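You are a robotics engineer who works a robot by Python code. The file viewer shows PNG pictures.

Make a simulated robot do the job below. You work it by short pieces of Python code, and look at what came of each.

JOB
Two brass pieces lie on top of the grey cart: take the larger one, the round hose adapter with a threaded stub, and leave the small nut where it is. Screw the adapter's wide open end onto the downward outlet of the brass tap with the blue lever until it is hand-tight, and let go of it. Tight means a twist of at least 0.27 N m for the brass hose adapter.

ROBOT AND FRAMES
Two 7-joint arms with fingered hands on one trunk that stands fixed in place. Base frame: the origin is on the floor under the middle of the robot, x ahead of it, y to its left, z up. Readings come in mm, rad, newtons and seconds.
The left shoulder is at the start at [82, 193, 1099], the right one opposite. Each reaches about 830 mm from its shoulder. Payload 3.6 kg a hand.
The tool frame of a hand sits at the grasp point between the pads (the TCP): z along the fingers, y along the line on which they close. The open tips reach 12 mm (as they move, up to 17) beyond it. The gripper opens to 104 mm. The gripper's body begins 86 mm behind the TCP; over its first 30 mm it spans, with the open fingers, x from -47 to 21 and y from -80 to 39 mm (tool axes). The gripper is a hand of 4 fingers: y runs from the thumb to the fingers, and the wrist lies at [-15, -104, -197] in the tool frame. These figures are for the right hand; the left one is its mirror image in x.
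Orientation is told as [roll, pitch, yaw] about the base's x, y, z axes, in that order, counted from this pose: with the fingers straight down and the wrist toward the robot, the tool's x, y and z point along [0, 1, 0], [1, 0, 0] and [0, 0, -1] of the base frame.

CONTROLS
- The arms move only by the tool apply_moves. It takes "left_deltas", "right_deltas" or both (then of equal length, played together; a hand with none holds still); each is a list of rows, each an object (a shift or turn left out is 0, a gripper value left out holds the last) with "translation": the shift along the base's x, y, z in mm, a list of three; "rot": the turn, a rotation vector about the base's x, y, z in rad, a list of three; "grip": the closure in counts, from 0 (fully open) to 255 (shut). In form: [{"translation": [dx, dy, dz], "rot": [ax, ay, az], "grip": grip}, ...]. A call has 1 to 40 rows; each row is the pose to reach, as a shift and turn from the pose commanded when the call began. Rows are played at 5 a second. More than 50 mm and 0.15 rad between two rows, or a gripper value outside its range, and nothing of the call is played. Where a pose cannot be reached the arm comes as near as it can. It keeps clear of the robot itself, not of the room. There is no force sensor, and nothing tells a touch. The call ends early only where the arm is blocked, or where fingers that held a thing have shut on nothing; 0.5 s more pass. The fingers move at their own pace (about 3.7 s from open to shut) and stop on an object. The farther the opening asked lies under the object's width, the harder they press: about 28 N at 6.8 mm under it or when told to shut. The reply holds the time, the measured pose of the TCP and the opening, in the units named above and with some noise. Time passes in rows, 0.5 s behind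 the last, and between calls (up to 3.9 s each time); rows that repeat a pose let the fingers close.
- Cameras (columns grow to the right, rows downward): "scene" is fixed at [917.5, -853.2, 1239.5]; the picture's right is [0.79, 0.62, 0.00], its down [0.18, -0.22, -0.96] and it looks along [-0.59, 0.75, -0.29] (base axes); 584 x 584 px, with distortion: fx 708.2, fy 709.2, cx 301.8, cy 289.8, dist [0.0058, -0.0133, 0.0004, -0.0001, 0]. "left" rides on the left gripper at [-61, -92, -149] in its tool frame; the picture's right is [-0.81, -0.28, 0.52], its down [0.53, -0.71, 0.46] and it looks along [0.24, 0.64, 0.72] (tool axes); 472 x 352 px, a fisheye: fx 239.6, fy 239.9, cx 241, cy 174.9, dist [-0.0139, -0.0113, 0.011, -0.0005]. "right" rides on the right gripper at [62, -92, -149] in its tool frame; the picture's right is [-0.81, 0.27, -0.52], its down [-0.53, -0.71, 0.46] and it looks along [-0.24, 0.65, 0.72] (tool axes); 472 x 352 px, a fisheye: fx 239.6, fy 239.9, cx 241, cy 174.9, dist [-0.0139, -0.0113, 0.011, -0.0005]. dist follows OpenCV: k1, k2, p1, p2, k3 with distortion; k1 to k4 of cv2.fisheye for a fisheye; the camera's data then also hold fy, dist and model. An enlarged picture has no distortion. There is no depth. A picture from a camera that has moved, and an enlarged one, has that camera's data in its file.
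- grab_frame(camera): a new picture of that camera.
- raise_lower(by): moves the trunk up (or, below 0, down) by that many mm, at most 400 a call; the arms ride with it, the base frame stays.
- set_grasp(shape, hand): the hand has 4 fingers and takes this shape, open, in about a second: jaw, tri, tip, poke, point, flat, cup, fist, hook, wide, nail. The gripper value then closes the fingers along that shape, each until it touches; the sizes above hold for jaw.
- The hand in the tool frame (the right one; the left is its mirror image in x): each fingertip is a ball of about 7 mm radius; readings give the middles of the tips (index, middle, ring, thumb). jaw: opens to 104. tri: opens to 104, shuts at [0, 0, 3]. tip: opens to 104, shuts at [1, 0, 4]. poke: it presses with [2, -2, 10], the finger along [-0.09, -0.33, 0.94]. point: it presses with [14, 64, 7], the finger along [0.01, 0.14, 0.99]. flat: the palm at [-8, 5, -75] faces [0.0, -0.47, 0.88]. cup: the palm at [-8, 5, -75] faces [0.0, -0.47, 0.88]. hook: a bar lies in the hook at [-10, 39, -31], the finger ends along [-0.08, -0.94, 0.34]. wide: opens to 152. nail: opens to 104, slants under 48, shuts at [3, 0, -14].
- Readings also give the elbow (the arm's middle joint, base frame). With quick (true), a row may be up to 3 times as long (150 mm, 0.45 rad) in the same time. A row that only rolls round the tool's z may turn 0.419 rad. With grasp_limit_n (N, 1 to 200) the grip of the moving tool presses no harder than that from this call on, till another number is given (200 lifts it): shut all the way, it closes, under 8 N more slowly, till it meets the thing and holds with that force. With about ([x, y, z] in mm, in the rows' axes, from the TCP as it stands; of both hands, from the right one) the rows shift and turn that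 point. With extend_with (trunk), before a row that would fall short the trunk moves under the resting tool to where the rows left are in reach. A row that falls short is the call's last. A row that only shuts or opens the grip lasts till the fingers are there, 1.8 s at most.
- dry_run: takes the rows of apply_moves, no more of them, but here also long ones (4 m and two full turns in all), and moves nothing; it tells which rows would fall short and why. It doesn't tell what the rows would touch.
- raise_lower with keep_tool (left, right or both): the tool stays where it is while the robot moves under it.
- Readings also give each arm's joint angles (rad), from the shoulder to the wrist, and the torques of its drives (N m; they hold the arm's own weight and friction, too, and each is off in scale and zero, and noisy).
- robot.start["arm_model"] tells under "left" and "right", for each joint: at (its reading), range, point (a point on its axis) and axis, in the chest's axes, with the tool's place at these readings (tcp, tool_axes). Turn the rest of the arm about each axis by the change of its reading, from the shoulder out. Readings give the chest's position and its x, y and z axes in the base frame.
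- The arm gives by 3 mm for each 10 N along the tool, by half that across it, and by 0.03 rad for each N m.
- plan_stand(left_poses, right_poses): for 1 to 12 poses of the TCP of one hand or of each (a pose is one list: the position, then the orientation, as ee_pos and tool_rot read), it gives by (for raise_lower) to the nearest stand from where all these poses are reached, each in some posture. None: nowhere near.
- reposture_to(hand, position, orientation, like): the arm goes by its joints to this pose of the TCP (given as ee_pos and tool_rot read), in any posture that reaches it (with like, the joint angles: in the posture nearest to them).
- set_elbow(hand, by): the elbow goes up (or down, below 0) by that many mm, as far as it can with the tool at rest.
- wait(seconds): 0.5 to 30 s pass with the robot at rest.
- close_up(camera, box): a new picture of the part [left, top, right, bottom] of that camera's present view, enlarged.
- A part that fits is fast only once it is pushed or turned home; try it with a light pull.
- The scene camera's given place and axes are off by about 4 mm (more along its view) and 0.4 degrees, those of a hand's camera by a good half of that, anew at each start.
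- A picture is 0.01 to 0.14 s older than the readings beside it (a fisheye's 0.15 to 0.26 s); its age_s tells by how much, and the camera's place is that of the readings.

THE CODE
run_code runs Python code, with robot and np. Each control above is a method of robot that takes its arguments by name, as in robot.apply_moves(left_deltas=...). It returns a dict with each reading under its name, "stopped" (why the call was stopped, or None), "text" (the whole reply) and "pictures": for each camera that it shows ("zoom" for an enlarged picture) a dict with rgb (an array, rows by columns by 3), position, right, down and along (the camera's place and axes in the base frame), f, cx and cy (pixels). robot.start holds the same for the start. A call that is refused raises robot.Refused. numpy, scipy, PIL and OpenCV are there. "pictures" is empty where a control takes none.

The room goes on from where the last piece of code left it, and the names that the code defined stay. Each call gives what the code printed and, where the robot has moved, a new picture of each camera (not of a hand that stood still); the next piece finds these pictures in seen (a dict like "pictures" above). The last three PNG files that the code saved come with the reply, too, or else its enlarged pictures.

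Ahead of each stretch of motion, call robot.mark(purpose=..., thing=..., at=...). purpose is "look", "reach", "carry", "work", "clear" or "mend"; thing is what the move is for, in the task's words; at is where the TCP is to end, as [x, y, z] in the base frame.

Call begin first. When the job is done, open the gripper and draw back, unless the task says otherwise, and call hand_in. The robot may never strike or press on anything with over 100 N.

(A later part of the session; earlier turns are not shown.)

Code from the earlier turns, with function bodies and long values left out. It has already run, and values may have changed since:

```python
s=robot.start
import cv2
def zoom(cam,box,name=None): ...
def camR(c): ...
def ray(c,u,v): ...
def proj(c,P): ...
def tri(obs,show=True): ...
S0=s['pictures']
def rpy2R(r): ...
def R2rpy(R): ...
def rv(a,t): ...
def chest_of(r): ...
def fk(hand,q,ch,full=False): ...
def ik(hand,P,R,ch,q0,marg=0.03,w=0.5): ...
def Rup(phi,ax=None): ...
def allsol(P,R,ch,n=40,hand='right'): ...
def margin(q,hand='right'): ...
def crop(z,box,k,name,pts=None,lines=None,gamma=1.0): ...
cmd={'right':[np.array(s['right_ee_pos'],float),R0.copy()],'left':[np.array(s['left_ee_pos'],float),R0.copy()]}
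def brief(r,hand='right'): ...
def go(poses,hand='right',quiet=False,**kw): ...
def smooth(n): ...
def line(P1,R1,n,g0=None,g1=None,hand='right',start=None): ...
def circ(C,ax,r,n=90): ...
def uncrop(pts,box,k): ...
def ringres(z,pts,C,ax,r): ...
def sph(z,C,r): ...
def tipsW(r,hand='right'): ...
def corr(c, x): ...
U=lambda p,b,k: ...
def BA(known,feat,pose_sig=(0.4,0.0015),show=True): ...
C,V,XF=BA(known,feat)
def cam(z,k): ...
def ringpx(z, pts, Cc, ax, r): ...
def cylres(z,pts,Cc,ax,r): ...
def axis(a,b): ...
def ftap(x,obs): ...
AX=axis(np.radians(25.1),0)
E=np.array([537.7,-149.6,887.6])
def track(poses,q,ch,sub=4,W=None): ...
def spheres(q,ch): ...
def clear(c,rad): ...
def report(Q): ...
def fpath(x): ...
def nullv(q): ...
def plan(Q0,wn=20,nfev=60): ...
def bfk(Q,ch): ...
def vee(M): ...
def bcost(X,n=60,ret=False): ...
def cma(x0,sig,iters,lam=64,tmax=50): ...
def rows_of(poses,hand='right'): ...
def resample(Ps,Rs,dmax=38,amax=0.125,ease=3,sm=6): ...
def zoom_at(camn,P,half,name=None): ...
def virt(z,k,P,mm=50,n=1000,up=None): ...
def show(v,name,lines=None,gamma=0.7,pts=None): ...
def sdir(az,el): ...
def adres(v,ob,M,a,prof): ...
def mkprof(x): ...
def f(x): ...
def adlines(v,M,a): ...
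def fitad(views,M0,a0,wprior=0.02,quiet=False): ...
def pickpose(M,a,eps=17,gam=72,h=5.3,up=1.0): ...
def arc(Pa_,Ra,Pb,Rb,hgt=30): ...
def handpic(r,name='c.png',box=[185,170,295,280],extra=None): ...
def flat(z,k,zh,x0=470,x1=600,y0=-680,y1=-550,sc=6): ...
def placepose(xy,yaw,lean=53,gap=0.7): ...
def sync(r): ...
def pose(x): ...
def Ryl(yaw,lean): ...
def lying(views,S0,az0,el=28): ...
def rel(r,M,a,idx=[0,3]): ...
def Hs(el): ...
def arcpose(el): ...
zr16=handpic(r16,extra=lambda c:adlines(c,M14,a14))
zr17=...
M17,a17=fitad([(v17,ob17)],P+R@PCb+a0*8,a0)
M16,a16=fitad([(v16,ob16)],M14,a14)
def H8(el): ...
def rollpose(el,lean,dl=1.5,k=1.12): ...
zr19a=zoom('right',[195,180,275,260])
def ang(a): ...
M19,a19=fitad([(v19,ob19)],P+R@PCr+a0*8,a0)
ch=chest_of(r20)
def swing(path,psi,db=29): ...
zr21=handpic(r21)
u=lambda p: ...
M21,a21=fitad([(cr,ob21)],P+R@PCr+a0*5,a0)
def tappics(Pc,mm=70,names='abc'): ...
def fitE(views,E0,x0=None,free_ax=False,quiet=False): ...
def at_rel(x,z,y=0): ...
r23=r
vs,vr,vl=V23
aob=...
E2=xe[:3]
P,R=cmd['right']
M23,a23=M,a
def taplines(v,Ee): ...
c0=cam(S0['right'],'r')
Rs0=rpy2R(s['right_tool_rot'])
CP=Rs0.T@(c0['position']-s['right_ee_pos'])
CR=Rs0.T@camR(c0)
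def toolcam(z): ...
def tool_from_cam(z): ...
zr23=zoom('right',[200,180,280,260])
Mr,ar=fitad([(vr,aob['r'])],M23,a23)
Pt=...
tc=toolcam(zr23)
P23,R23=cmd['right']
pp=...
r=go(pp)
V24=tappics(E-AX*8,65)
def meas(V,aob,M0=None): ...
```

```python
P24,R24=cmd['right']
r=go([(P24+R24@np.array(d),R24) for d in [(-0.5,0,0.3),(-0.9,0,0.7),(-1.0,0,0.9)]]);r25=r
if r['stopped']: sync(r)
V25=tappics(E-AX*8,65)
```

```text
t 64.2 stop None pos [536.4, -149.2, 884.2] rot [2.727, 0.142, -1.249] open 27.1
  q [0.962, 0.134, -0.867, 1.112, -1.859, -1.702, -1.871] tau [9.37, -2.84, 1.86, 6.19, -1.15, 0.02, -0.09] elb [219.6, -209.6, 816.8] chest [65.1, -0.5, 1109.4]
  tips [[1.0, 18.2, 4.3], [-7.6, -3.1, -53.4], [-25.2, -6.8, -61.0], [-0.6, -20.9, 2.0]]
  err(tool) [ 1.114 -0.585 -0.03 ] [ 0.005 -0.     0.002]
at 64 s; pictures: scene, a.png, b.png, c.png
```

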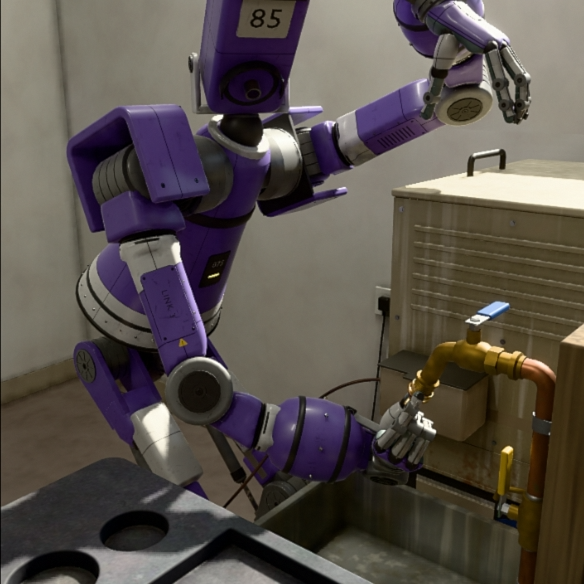

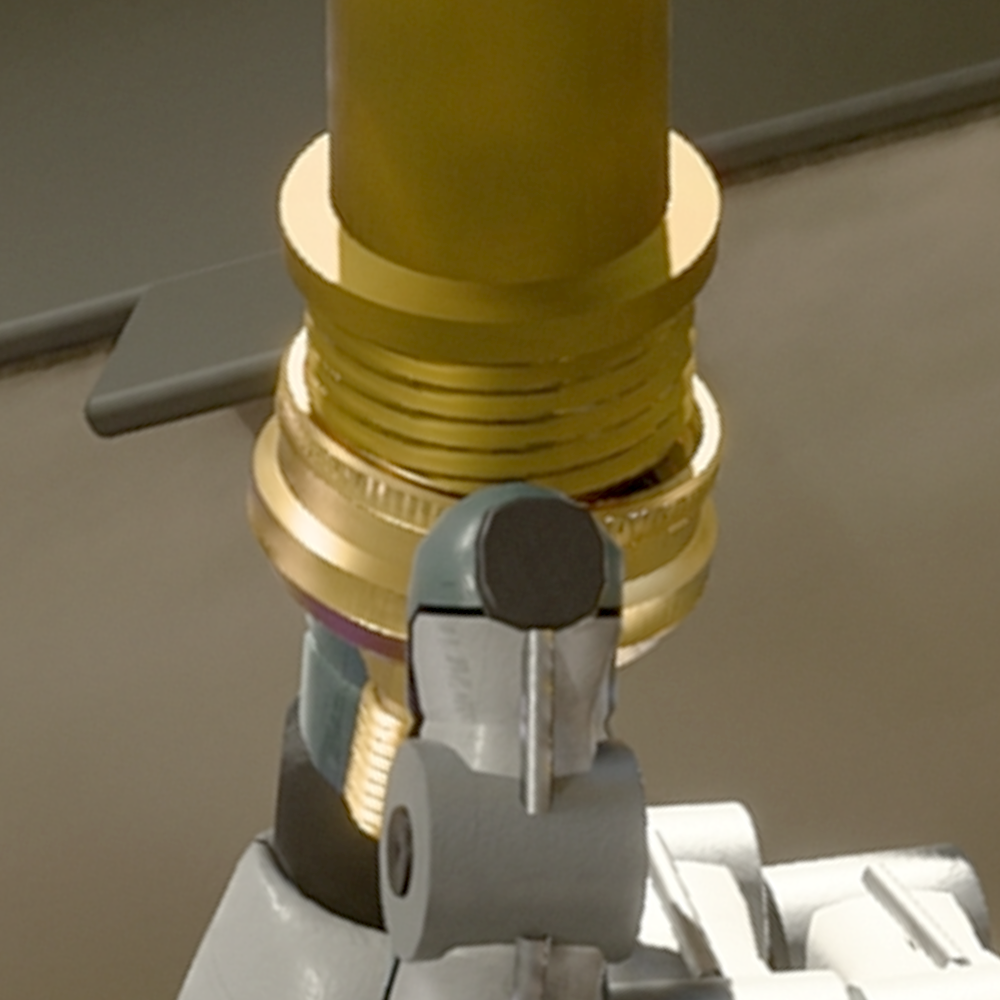

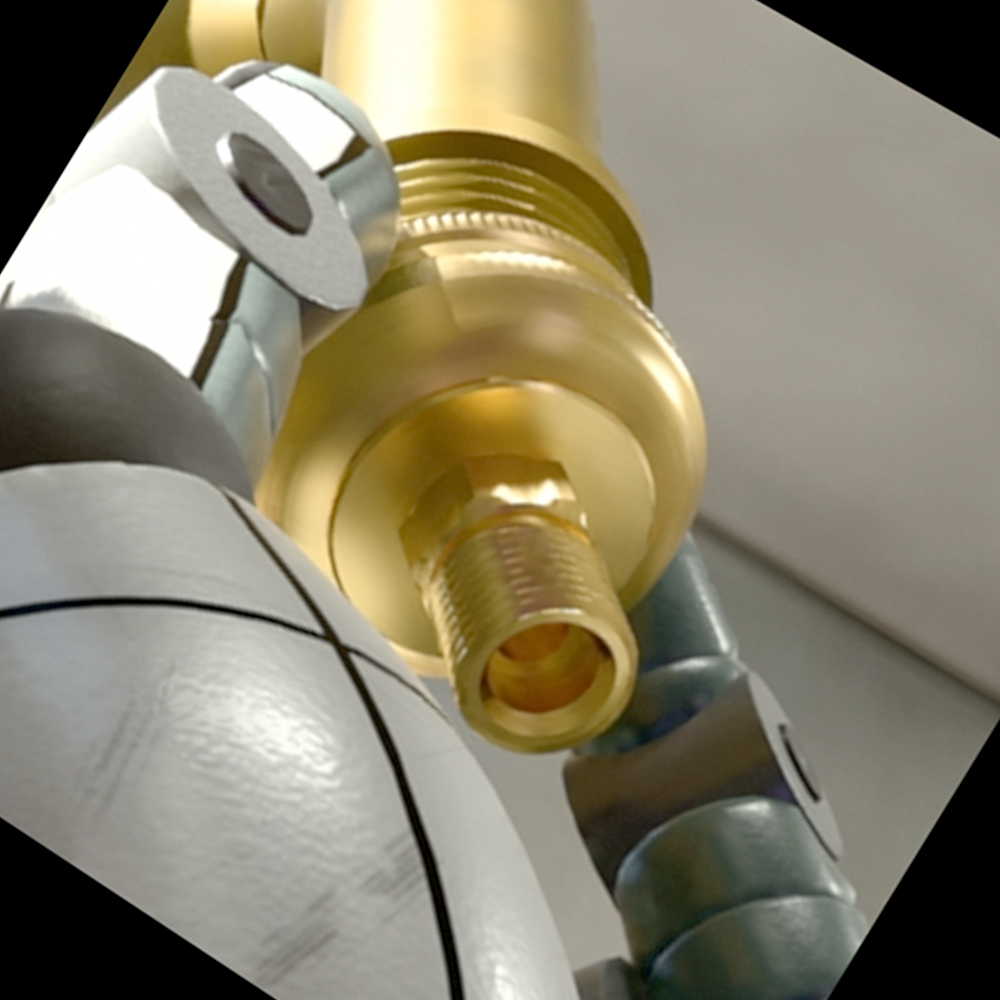

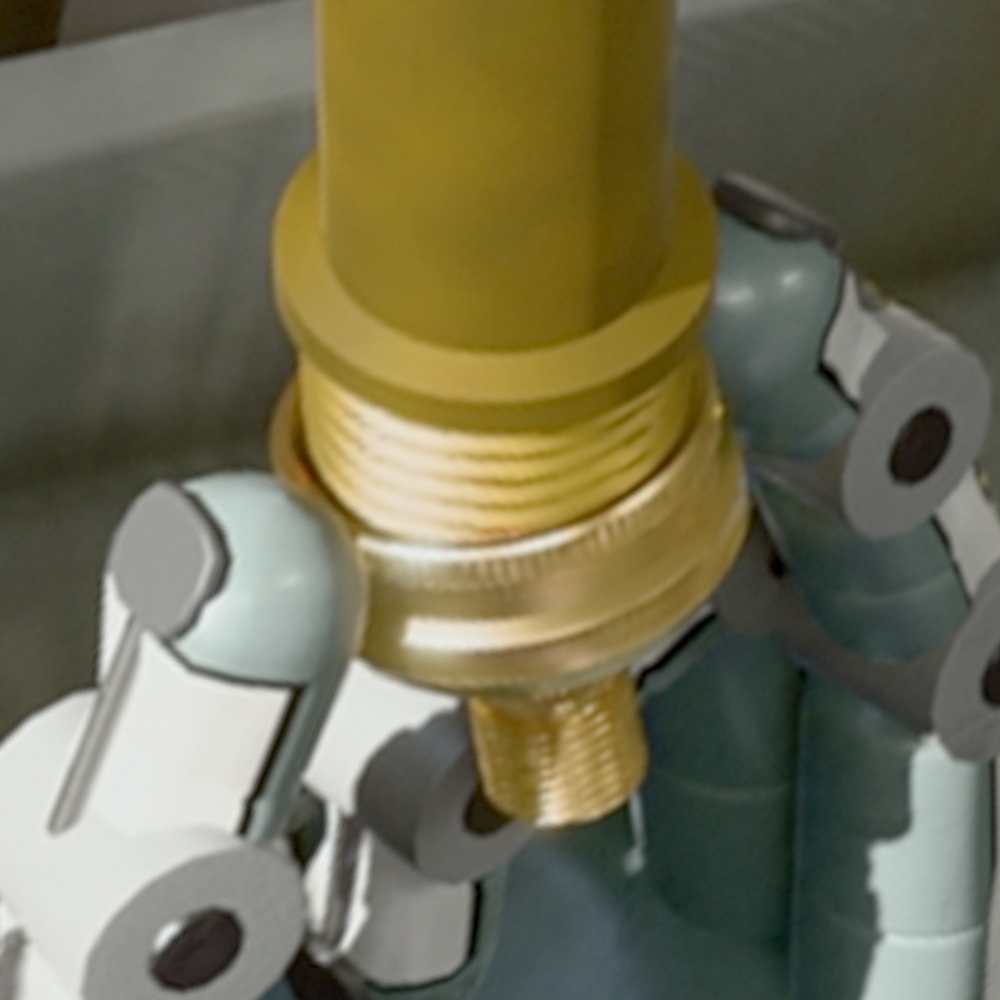

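```python
P25,R25=cmd['right']
r=go([(P25+R25@np.array(d),R25) for d in [(0,0,0.7),(0,0,1.5),(0,0,2.1),(0,0,2.35),(0,0,2.4)]]);r26=r
if r['stopped']: sync(r)
V26=tappics(E-AX*8,65)
```

```text
t 65.3 stop None pos [538.7, -149.2, 885.2] rot [2.724, 0.141, -1.251] open 27.2
  q [0.967, 0.134, -0.866, 1.112, -1.859, -1.698, -1.874] tau [9.43, -2.61, 1.81, 5.8, -1.05, 0.24, -0.09] elb [219.2, -213.4, 820.5] chest [65.0, -0.5, 1109.4]
  tips [[1.0, 18.2, 4.3], [-7.6, -3.1, -53.4], [-25.2, -6.8, -61.0], [1.0, -21.4, 2.3]]
  err(tool) [-0.444 -0.018 -0.549] [ 0.005 -0.003 -0.001]
at 65 s; pictures: scene, a.png, b.png, c.png
```

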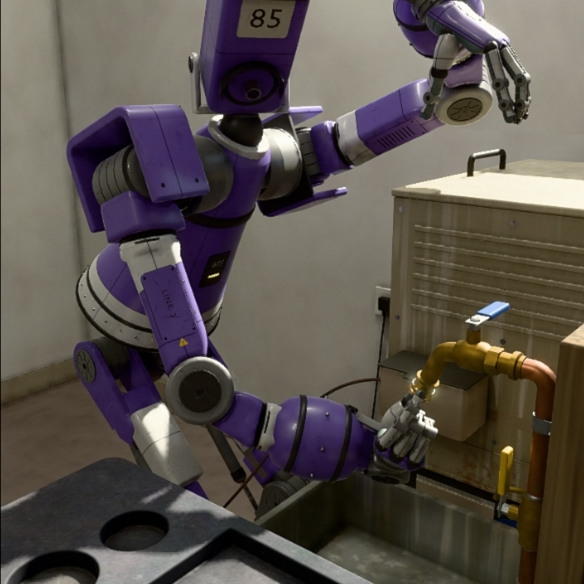

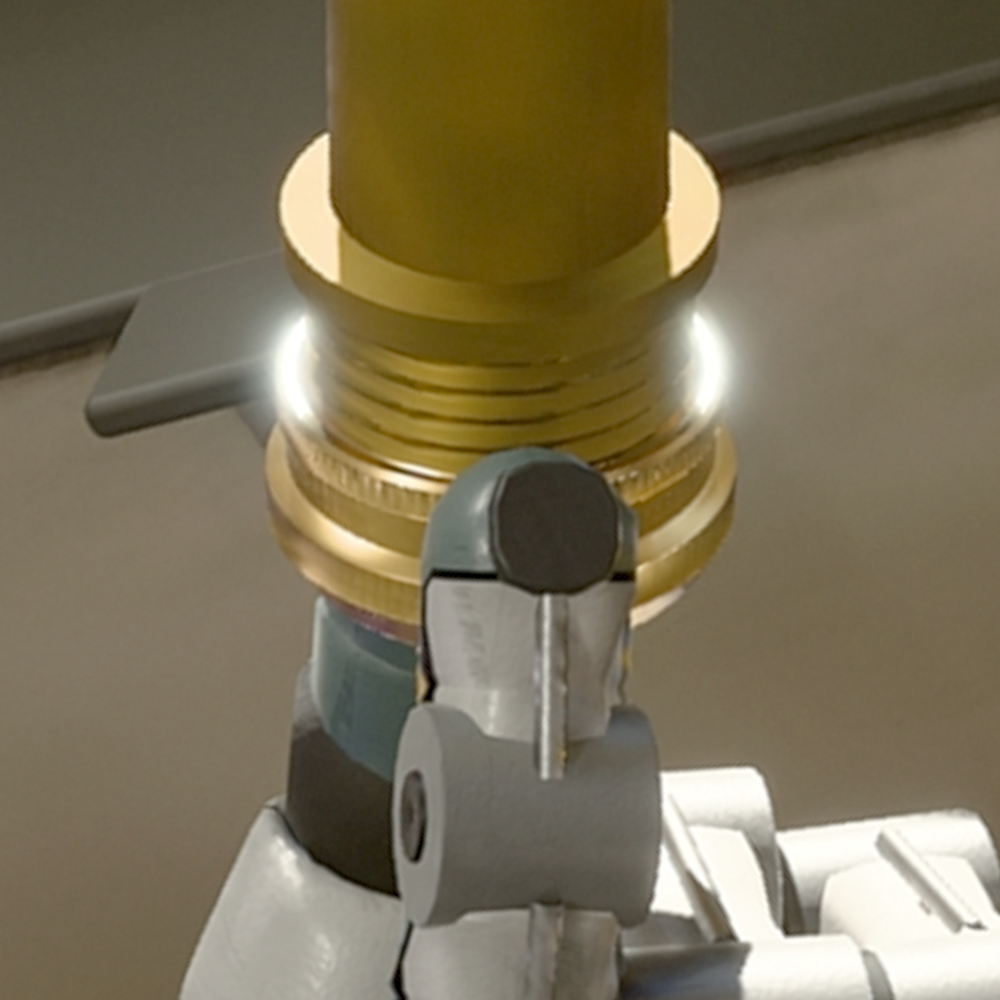

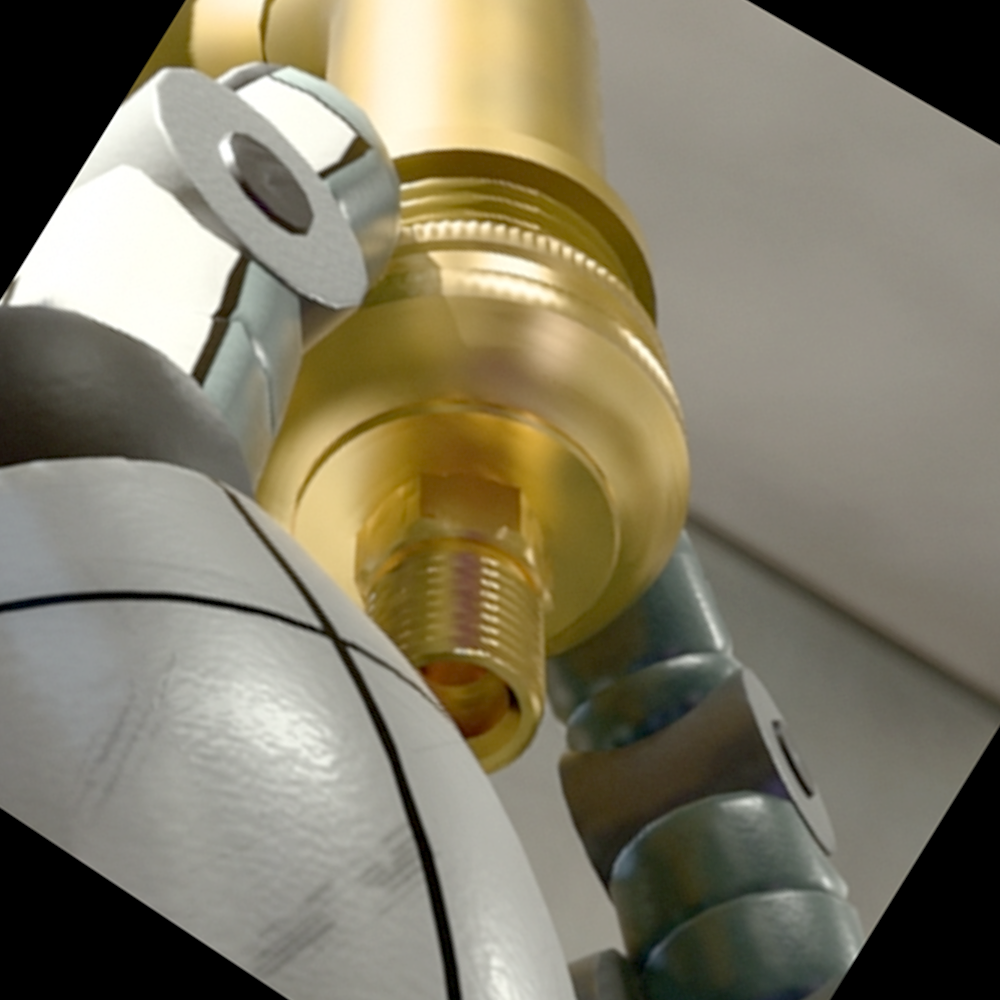

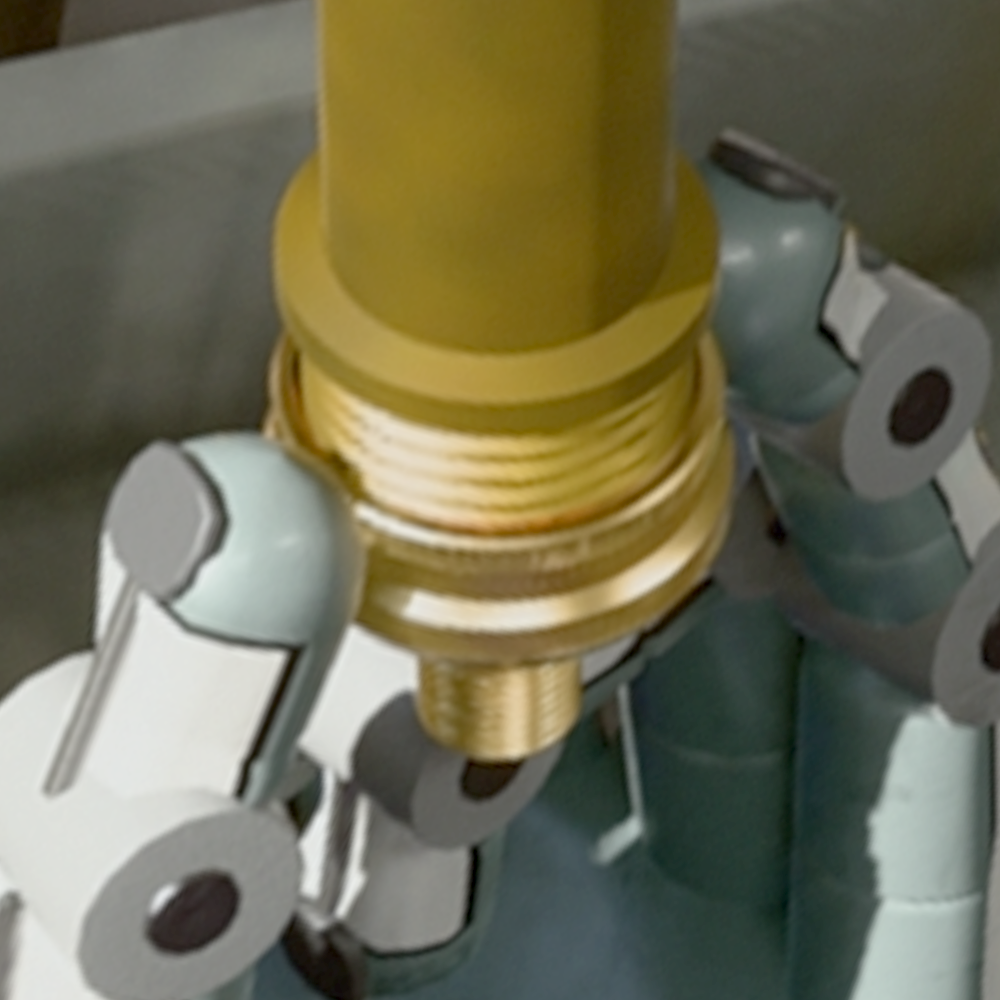

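```python
o=meas(V26,{'s':{'mouth':[(283,390),(310,428),(360,458),(430,478),(640,460),(700,420)],'b2':[(270,520),(300,565),(360,603),(410,618),(660,590),(710,555),(735,505)]},
 'r':{'top':[(460,650),(510,662),(540,700),(530,745),(495,770)],'disc':[(460,402),(380,420),(320,465),(295,520),(540,420),(595,470),(615,540),(595,595)],'b2':[(480,298),(580,322),(650,380),(688,470),(380,312)]},
 'l':{'mouth':[(280,345),(268,390),(380,515),(490,540),(600,520),(680,470),(722,390)],'b2':[(400,635),(500,652),(600,632),(690,575),(733,490)],'top':[(425,735),(500,760),(570,735)]}})
P26,R26=cmd['right'];OFF=R26.T@(P26-E2);print(OFF)
PITCH=2.1
def spose(ph,dz,off=None):
    R=Rup(np.radians(ph));o=OFF if off is None else off
    return E2+R@(o+[0,0,dz]),R
robot.mark(purpose='work',thing='brass hose adapter',at=[float(x) for x in spose(100,1.2)[0]])
r=go([spose(-70+45*t,0.5*t) for t in smooth(8)]);r27=r
if r['stopped']: sync(r)
V27=tappics(E-AX*8,65)
```

```text
M [ 539.702 -149.924  890.699] a [ 0.434 -0.023  0.9  ] rms 0.363 sd [0.106 0.133 0.169 0.01  0.01 ]
  sl a [-0.003  0.025  1.   ] M-E [-0.089  0.261  4.081] pivot-E [-0.078  0.176  0.682] pivot-cmd [1.153 0.09  1.457]
M [ 541.686 -147.345  891.422] a [0.397 0.036 0.917] rms 0.171 sd [0.598 0.336 0.597 0.012 0.011]
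  r a [ 0.016 -0.035  0.999] pivot in hand [ 0.24  -0.236  3.236] hand-cmd [-1.434 -1.326 -0.278]
[-1.231  0.086 -0.775]
t 67.2 stop None pos [537.7, -149.4, 886.7] rot [2.942, 0.397, -0.477] open 27.1
  q [0.869, 0.421, -0.988, 1.559, -1.677, -1.319, -1.422] tau [7.67, 0.77, 3.35, 7.43, -1.51, -0.31, -0.01] elb [186.0, -300.3, 823.8] chest [65.2, -0.5, 1109.5]
  tips [[1.2, 20.1, 4.4], [-7.6, -3.1, -53.4], [-25.2, -6.8, -61.0], [0.3, -19.9, 2.8]]
  err(tool) [ 0.927 -0.166 -0.115] [-0.003 -0.004 -0.001]
at 67 s; pictures: scene, right, a.png, b.png, c.png
```

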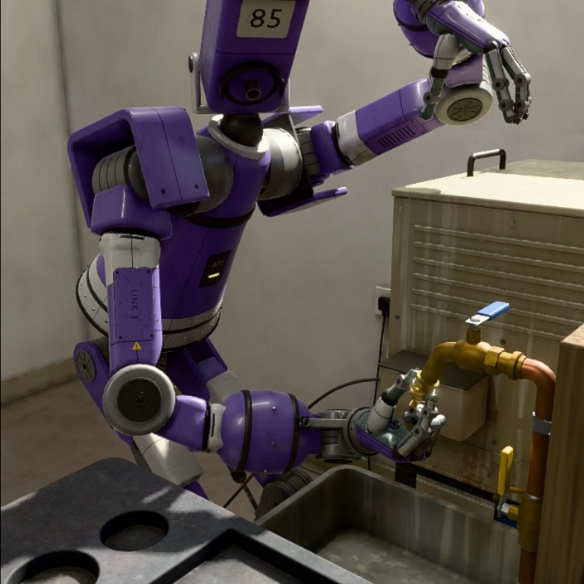

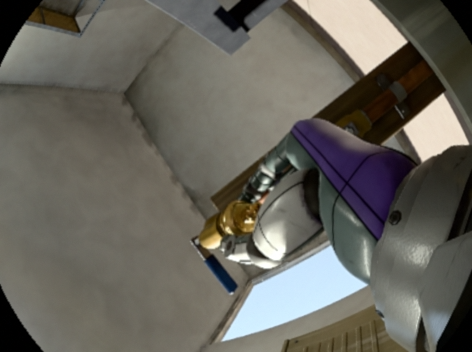

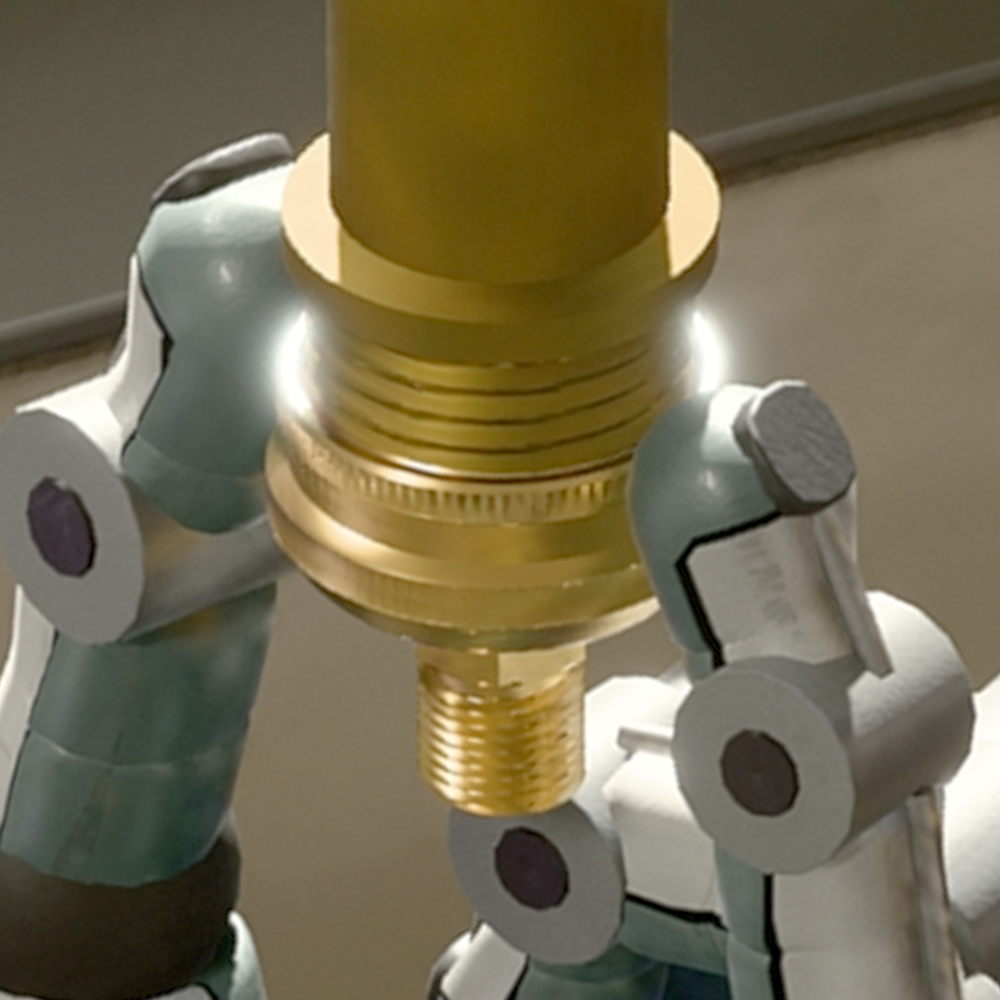

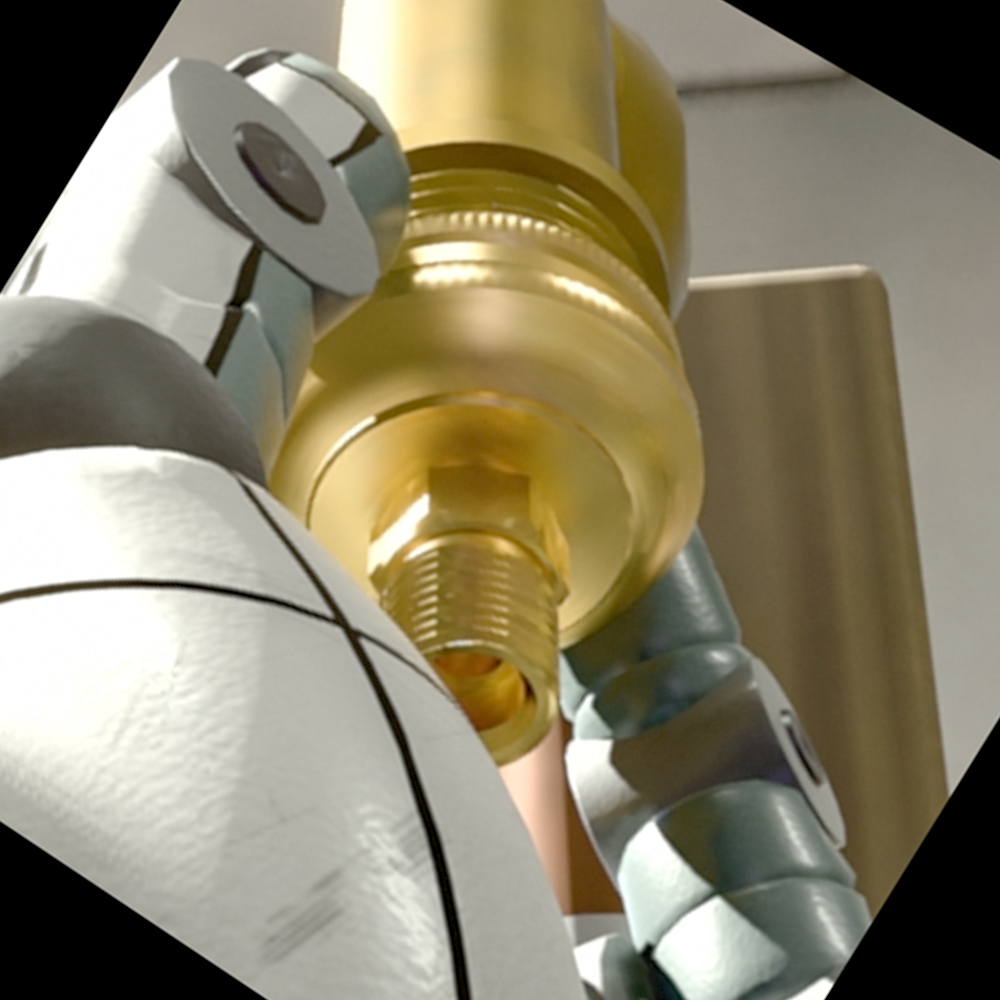

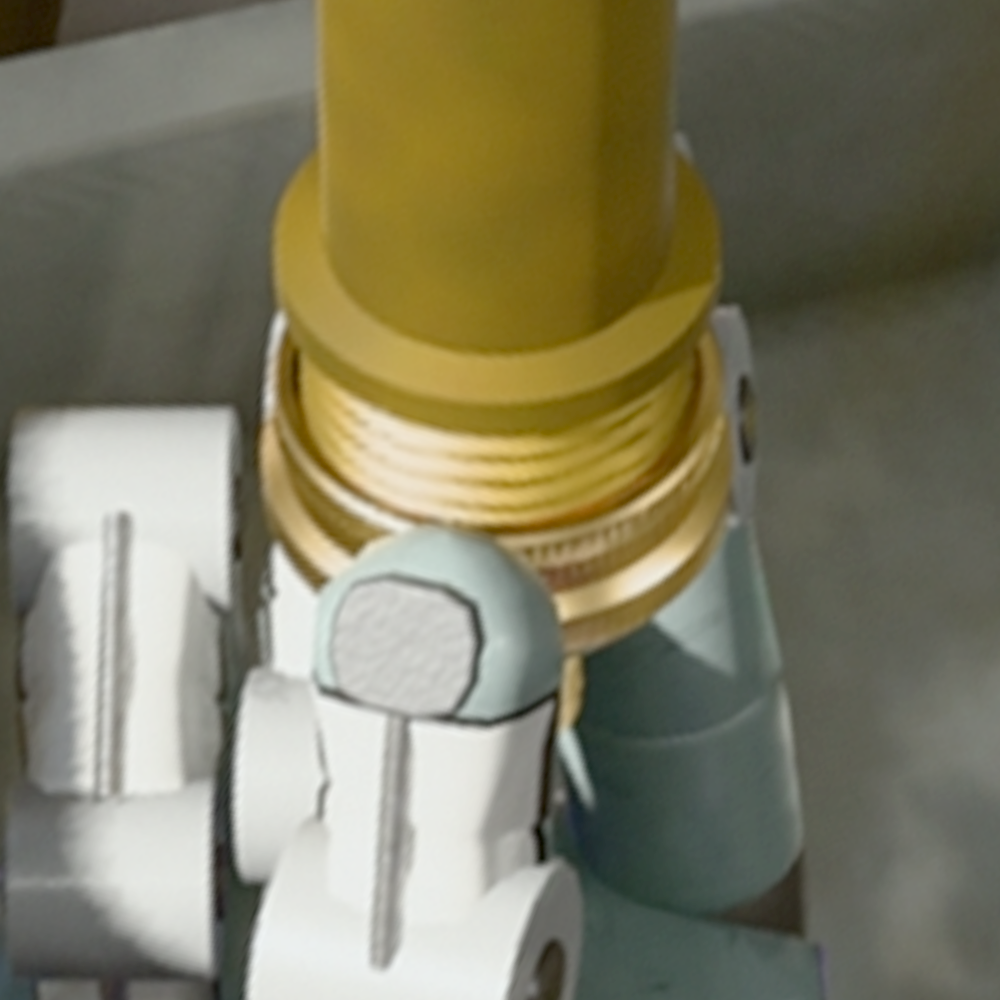

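```python
for pt in [(120,298),(160,226),(200,160)]:
    p,d=ray(cam(S0['right'],'r'),*pt);print(p+d*(840-p[2])/d[2])
pp=[spose(-25+100*t,0.5+0.4*t) for t in smooth(14)]
Q2=track(pp,np.array(r27['right_joint angles']),ch);report(Q2[3::2])
print(robot.dry_run(right_deltas=rows_of(pp))['text'])
def axial(v0,v1,box):
    a=cv2.cvtColor(v0['rgb'],cv2.COLOR_RGB2GRAY).astype(np.float32);b=cv2.cvtColor(v1['rgb'],cv2.COLOR_RGB2GRAY).astype(np.float32)
    T=a[box[1]:box[3],box[0]:box[2]];S=b[box[1]-110:box[3]+40,box[0]-15:box[2]+15]
    m_=cv2.matchTemplate(S,T,cv2.TM_CCOEFF_NORMED);j,i=np.unravel_index(m_.argmax(),m_.shape)
    k=65/1000;return round((i-15)*k,2),round(-(j-110)*k/np.sqrt(1-(v0['along']@AX)**2),2),round(float(m_.max()),2)
print(axial(V26[0],V27[0],[275,490,400,600]))
```

```text
[ 297.358 -394.744  840.   ]
[ 447.937 -401.506  840.   ]
[ 628.703 -408.548  840.   ]
[ 0.88  0.55 -1.05  1.65 -1.67 -1.18 -1.11  0.  ] [ 538. -148.  887.] z [0.4 0.  0.9] y [ 0.9 -0.1 -0.4] elb [ 182. -334.  838.] wr [ 361. -124.  752.] spout 0 -23
[ 0.93  0.67 -1.13  1.68 -1.74 -1.09 -0.73  0.  ] [ 538. -148.  887.] z [0.4 0.  0.9] y [ 0.9  0.2 -0.4] elb [ 186. -366.  859.] wr [ 359. -160.  753.] spout 0 -23
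[ 1.03  0.76 -1.24  1.64 -1.92 -1.07 -0.23  0.  ] [ 537. -149.  887.] z [0.4 0.  0.9] y [ 0.7  0.6 -0.3] elb [ 199. -388.  884.] wr [ 369. -197.  748.] spout 0 -23
[ 1.14  0.79 -1.36  1.53 -2.1  -1.15  0.24  0.  ] [ 537. -149.  888.] z [0.4 0.  0.9] y [ 0.5  0.8 -0.2] elb [ 216. -394.  900.] wr [ 388. -226.  739.] spout 0 -24
[ 1.21  0.77 -1.43  1.42 -2.23 -1.28  0.55  0.  ] [ 537. -149.  888.] z [0.4 0.  0.9] y [ 0.3  0.9 -0.1] elb [ 230. -390.  906.] wr [ 407. -242.  731.] spout 0 -24
[ 1.23  0.76 -1.46  1.36 -2.26 -1.34  0.67  0.  ] [ 537. -149.  888.] z [0.4 0.  0.9] y [ 0.2  1.  -0.1] elb [ 236. -386.  906.] wr [ 416. -246.  727.] spout 0 -24
every row is in reach
right fingertips at the last pose, as now bent (base frame): [[543.0, -131.0, 889.0], [506.0, -150.0, 843.0], [487.0, -149.0, 843.0], [534.0, -169.0, 892.0]]
(np.float64(0.13), np.float64(0.16), 0.92)
at 67 s; pictures: scene
```

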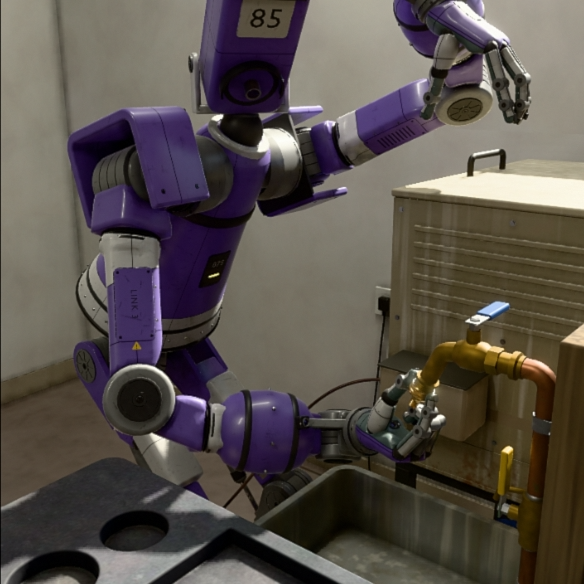

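```python
OFF0=OFF.copy();OFF=np.array([-0.9,0.1,-0.775])
robot.mark(purpose='work',thing='brass hose adapter',at=[float(x) for x in spose(55,0.8)[0]])
r=go([spose(-25+80*t,0.5+0.3*t,OFF0+(OFF-OFF0)*t) for t in smooth(11)]);r28=r
if r['stopped']: sync(r)
V28=tappics(E-AX*8,65);print(axial(V27[0],V28[0],[420,680,585,815]),axial(V27[0],V28[0],[400,470,620,640]))
```

```text
t 69.6 stop None pos [535.9, -149.6, 886.9] rot [-2.781, 0.246, 1.007] open 27.4
  q [1.124, 0.791, -1.344, 1.529, -2.119, -1.15, 0.243] tau [8.24, 5.12, 6.56, 4.64, -0.44, -1.73, -0.04] elb [214.3, -391.8, 899.9] chest [65.3, -0.5, 1110.0]
  tips [[1.2, 20.1, 4.4], [-7.6, -3.1, -53.4], [-25.2, -6.8, -61.0], [0.3, -19.9, 2.8]]
  err(tool) [-0.522 -0.962 -0.997] [-0.001 -0.006  0.001]
(np.float64(-0.13), np.float64(0.31), 0.57) (np.float64(0.26), np.float64(0.47), 0.68)
at 70 s; pictures: scene, right, a.png, b.png, c.png
```

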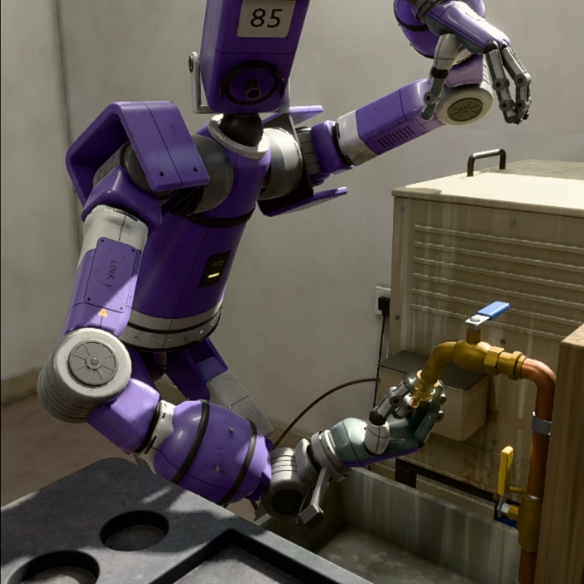

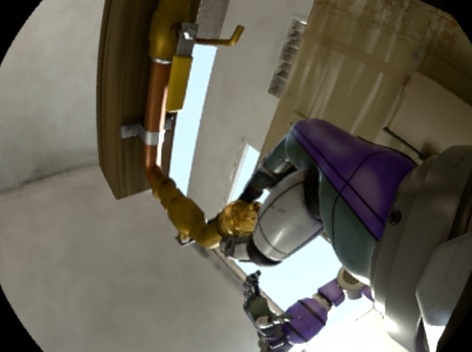

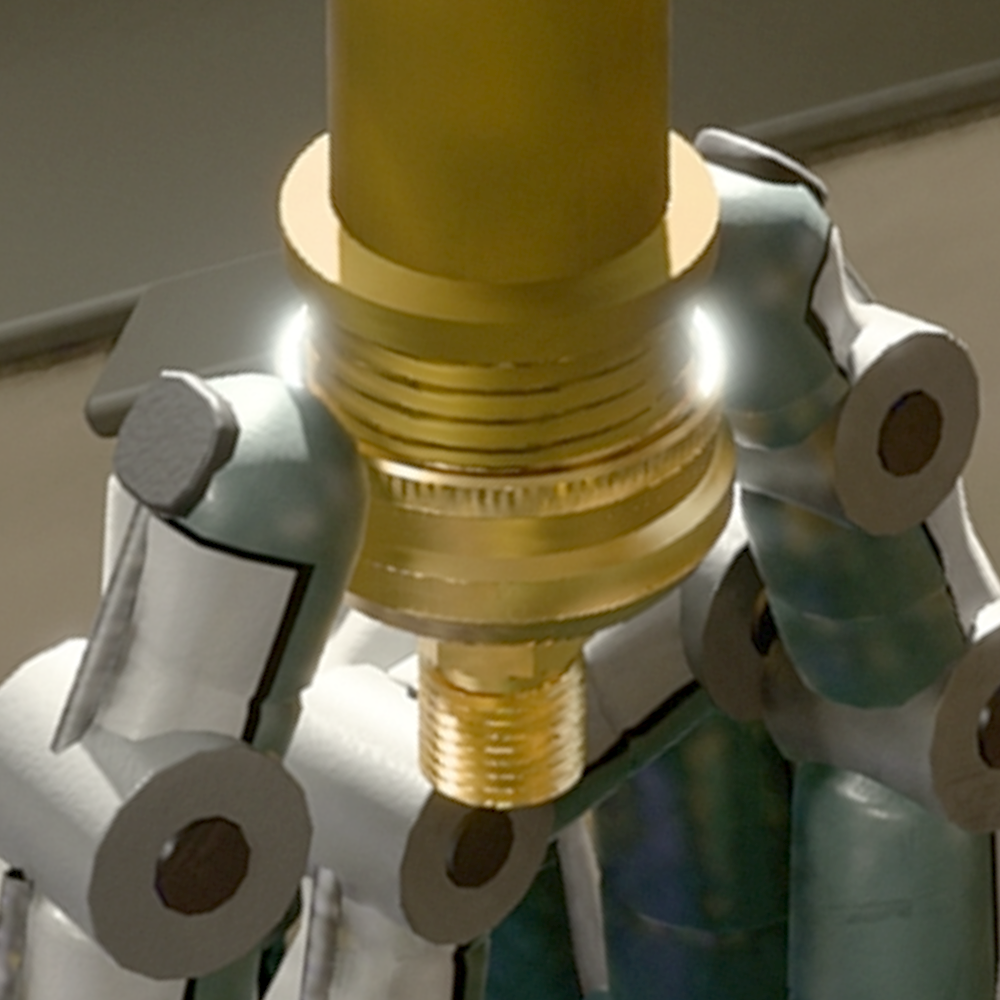

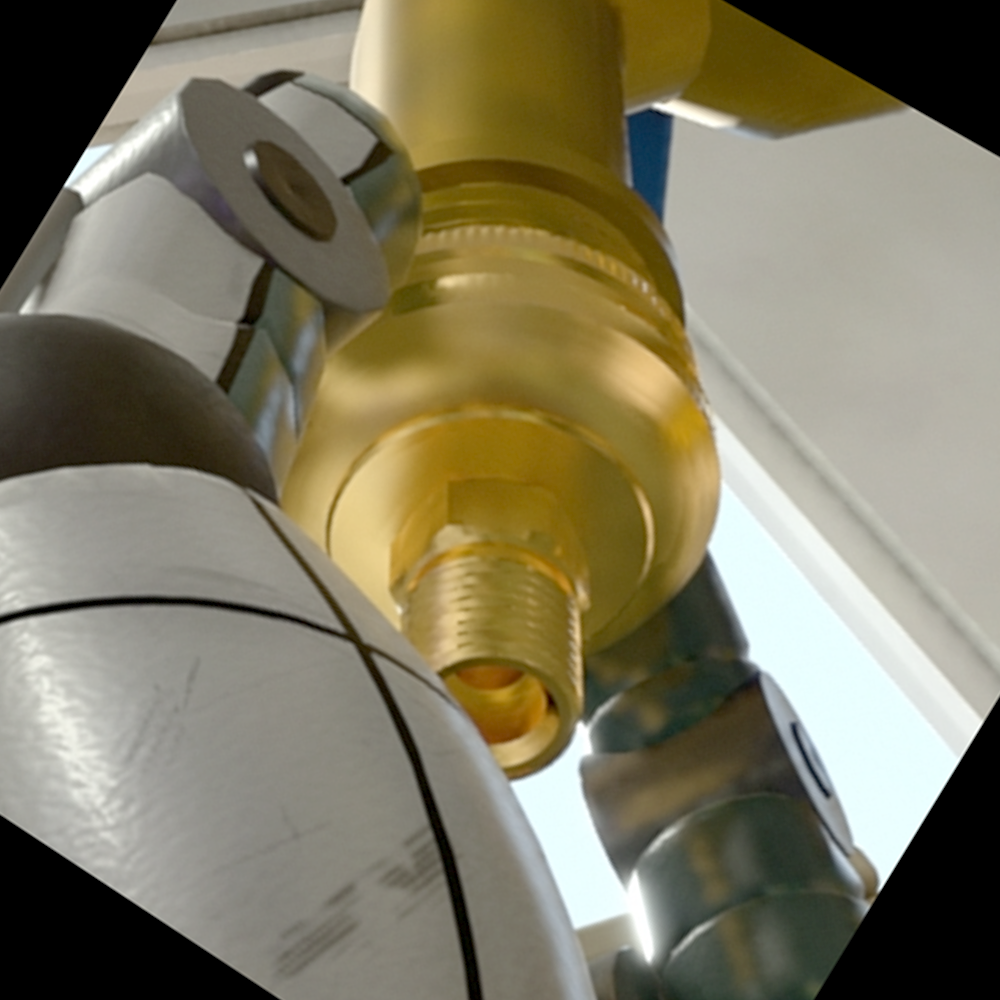

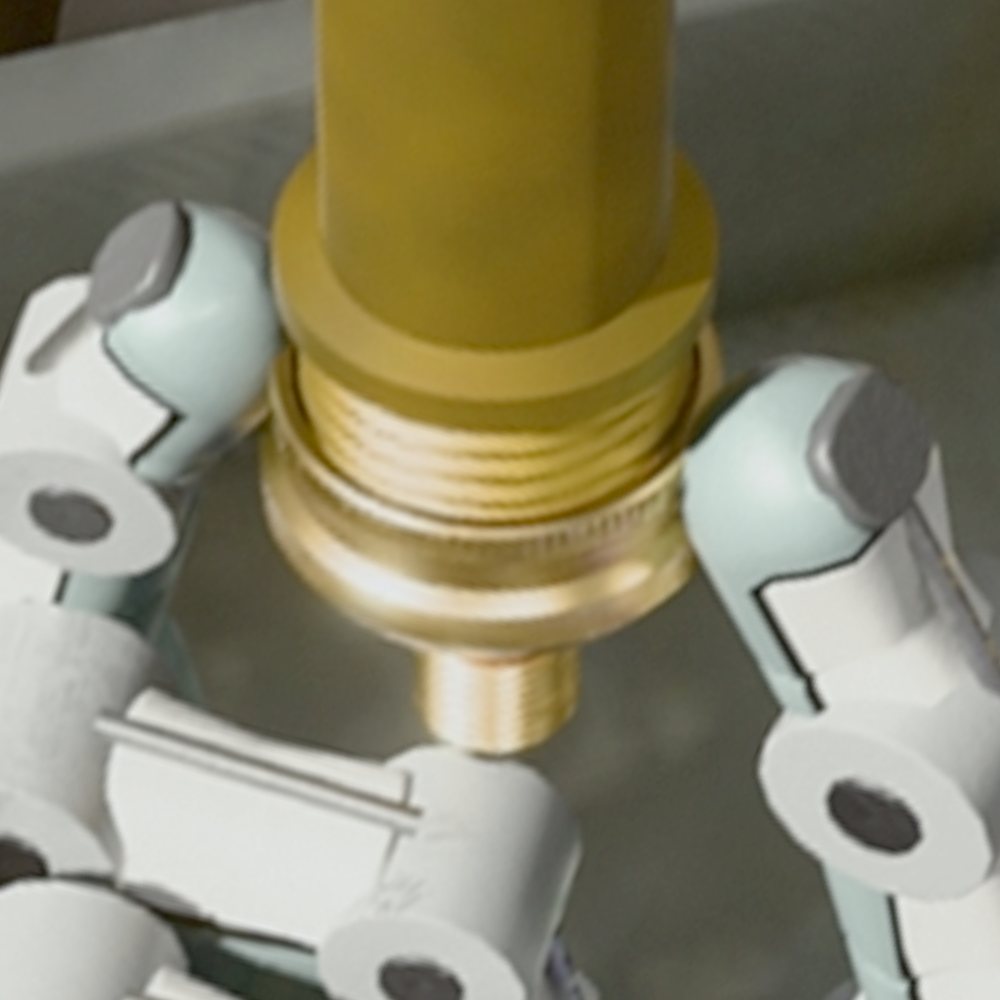

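```python
r=go([spose(55,dz) for dz in (0,-1,-1.7)]);r29=r
if r['stopped']: sync(r)
V29=tappics(E-AX*8,65);print(axial(V28[0],V29[0],[420,680,585,805]),axial(V28[0],V29[0],[400,470,620,640]),'thumb',axial(V28[0],V29[0],[120,380,300,600]),'index',axial(V28[0],V29[0],[760,250,960,500]))
```

```text
t 70.5 stop None pos [535.7, -150.6, 886.7] rot [-2.781, 0.244, 1.003] open 27.2
  q [1.121, 0.787, -1.344, 1.524, -2.121, -1.155, 0.241] tau [7.2, 5.56, 4.84, 4.57, -0.49, -1.4, -0.07] elb [212.4, -394.6, 899.2] chest [65.2, -0.3, 1110.0]
  tips [[1.2, 20.1, 4.4], [-7.6, -3.1, -53.4], [-25.2, -6.8, -61.0], [0.3, -19.9, 2.8]]
  err(tool) [-0.027 -1.837  1.237] [ 0.003 -0.005 -0.002]
(np.float64(0.0), np.float64(0.0), 0.92) (np.float64(0.06), np.float64(0.0), 0.93) thumb (np.float64(-0.06), np.float64(-1.57), 0.99) index (np.float64(0.0), np.float64(-1.17), 1.0)
at 70 s; pictures: scene, a.png, b.png, c.png
```

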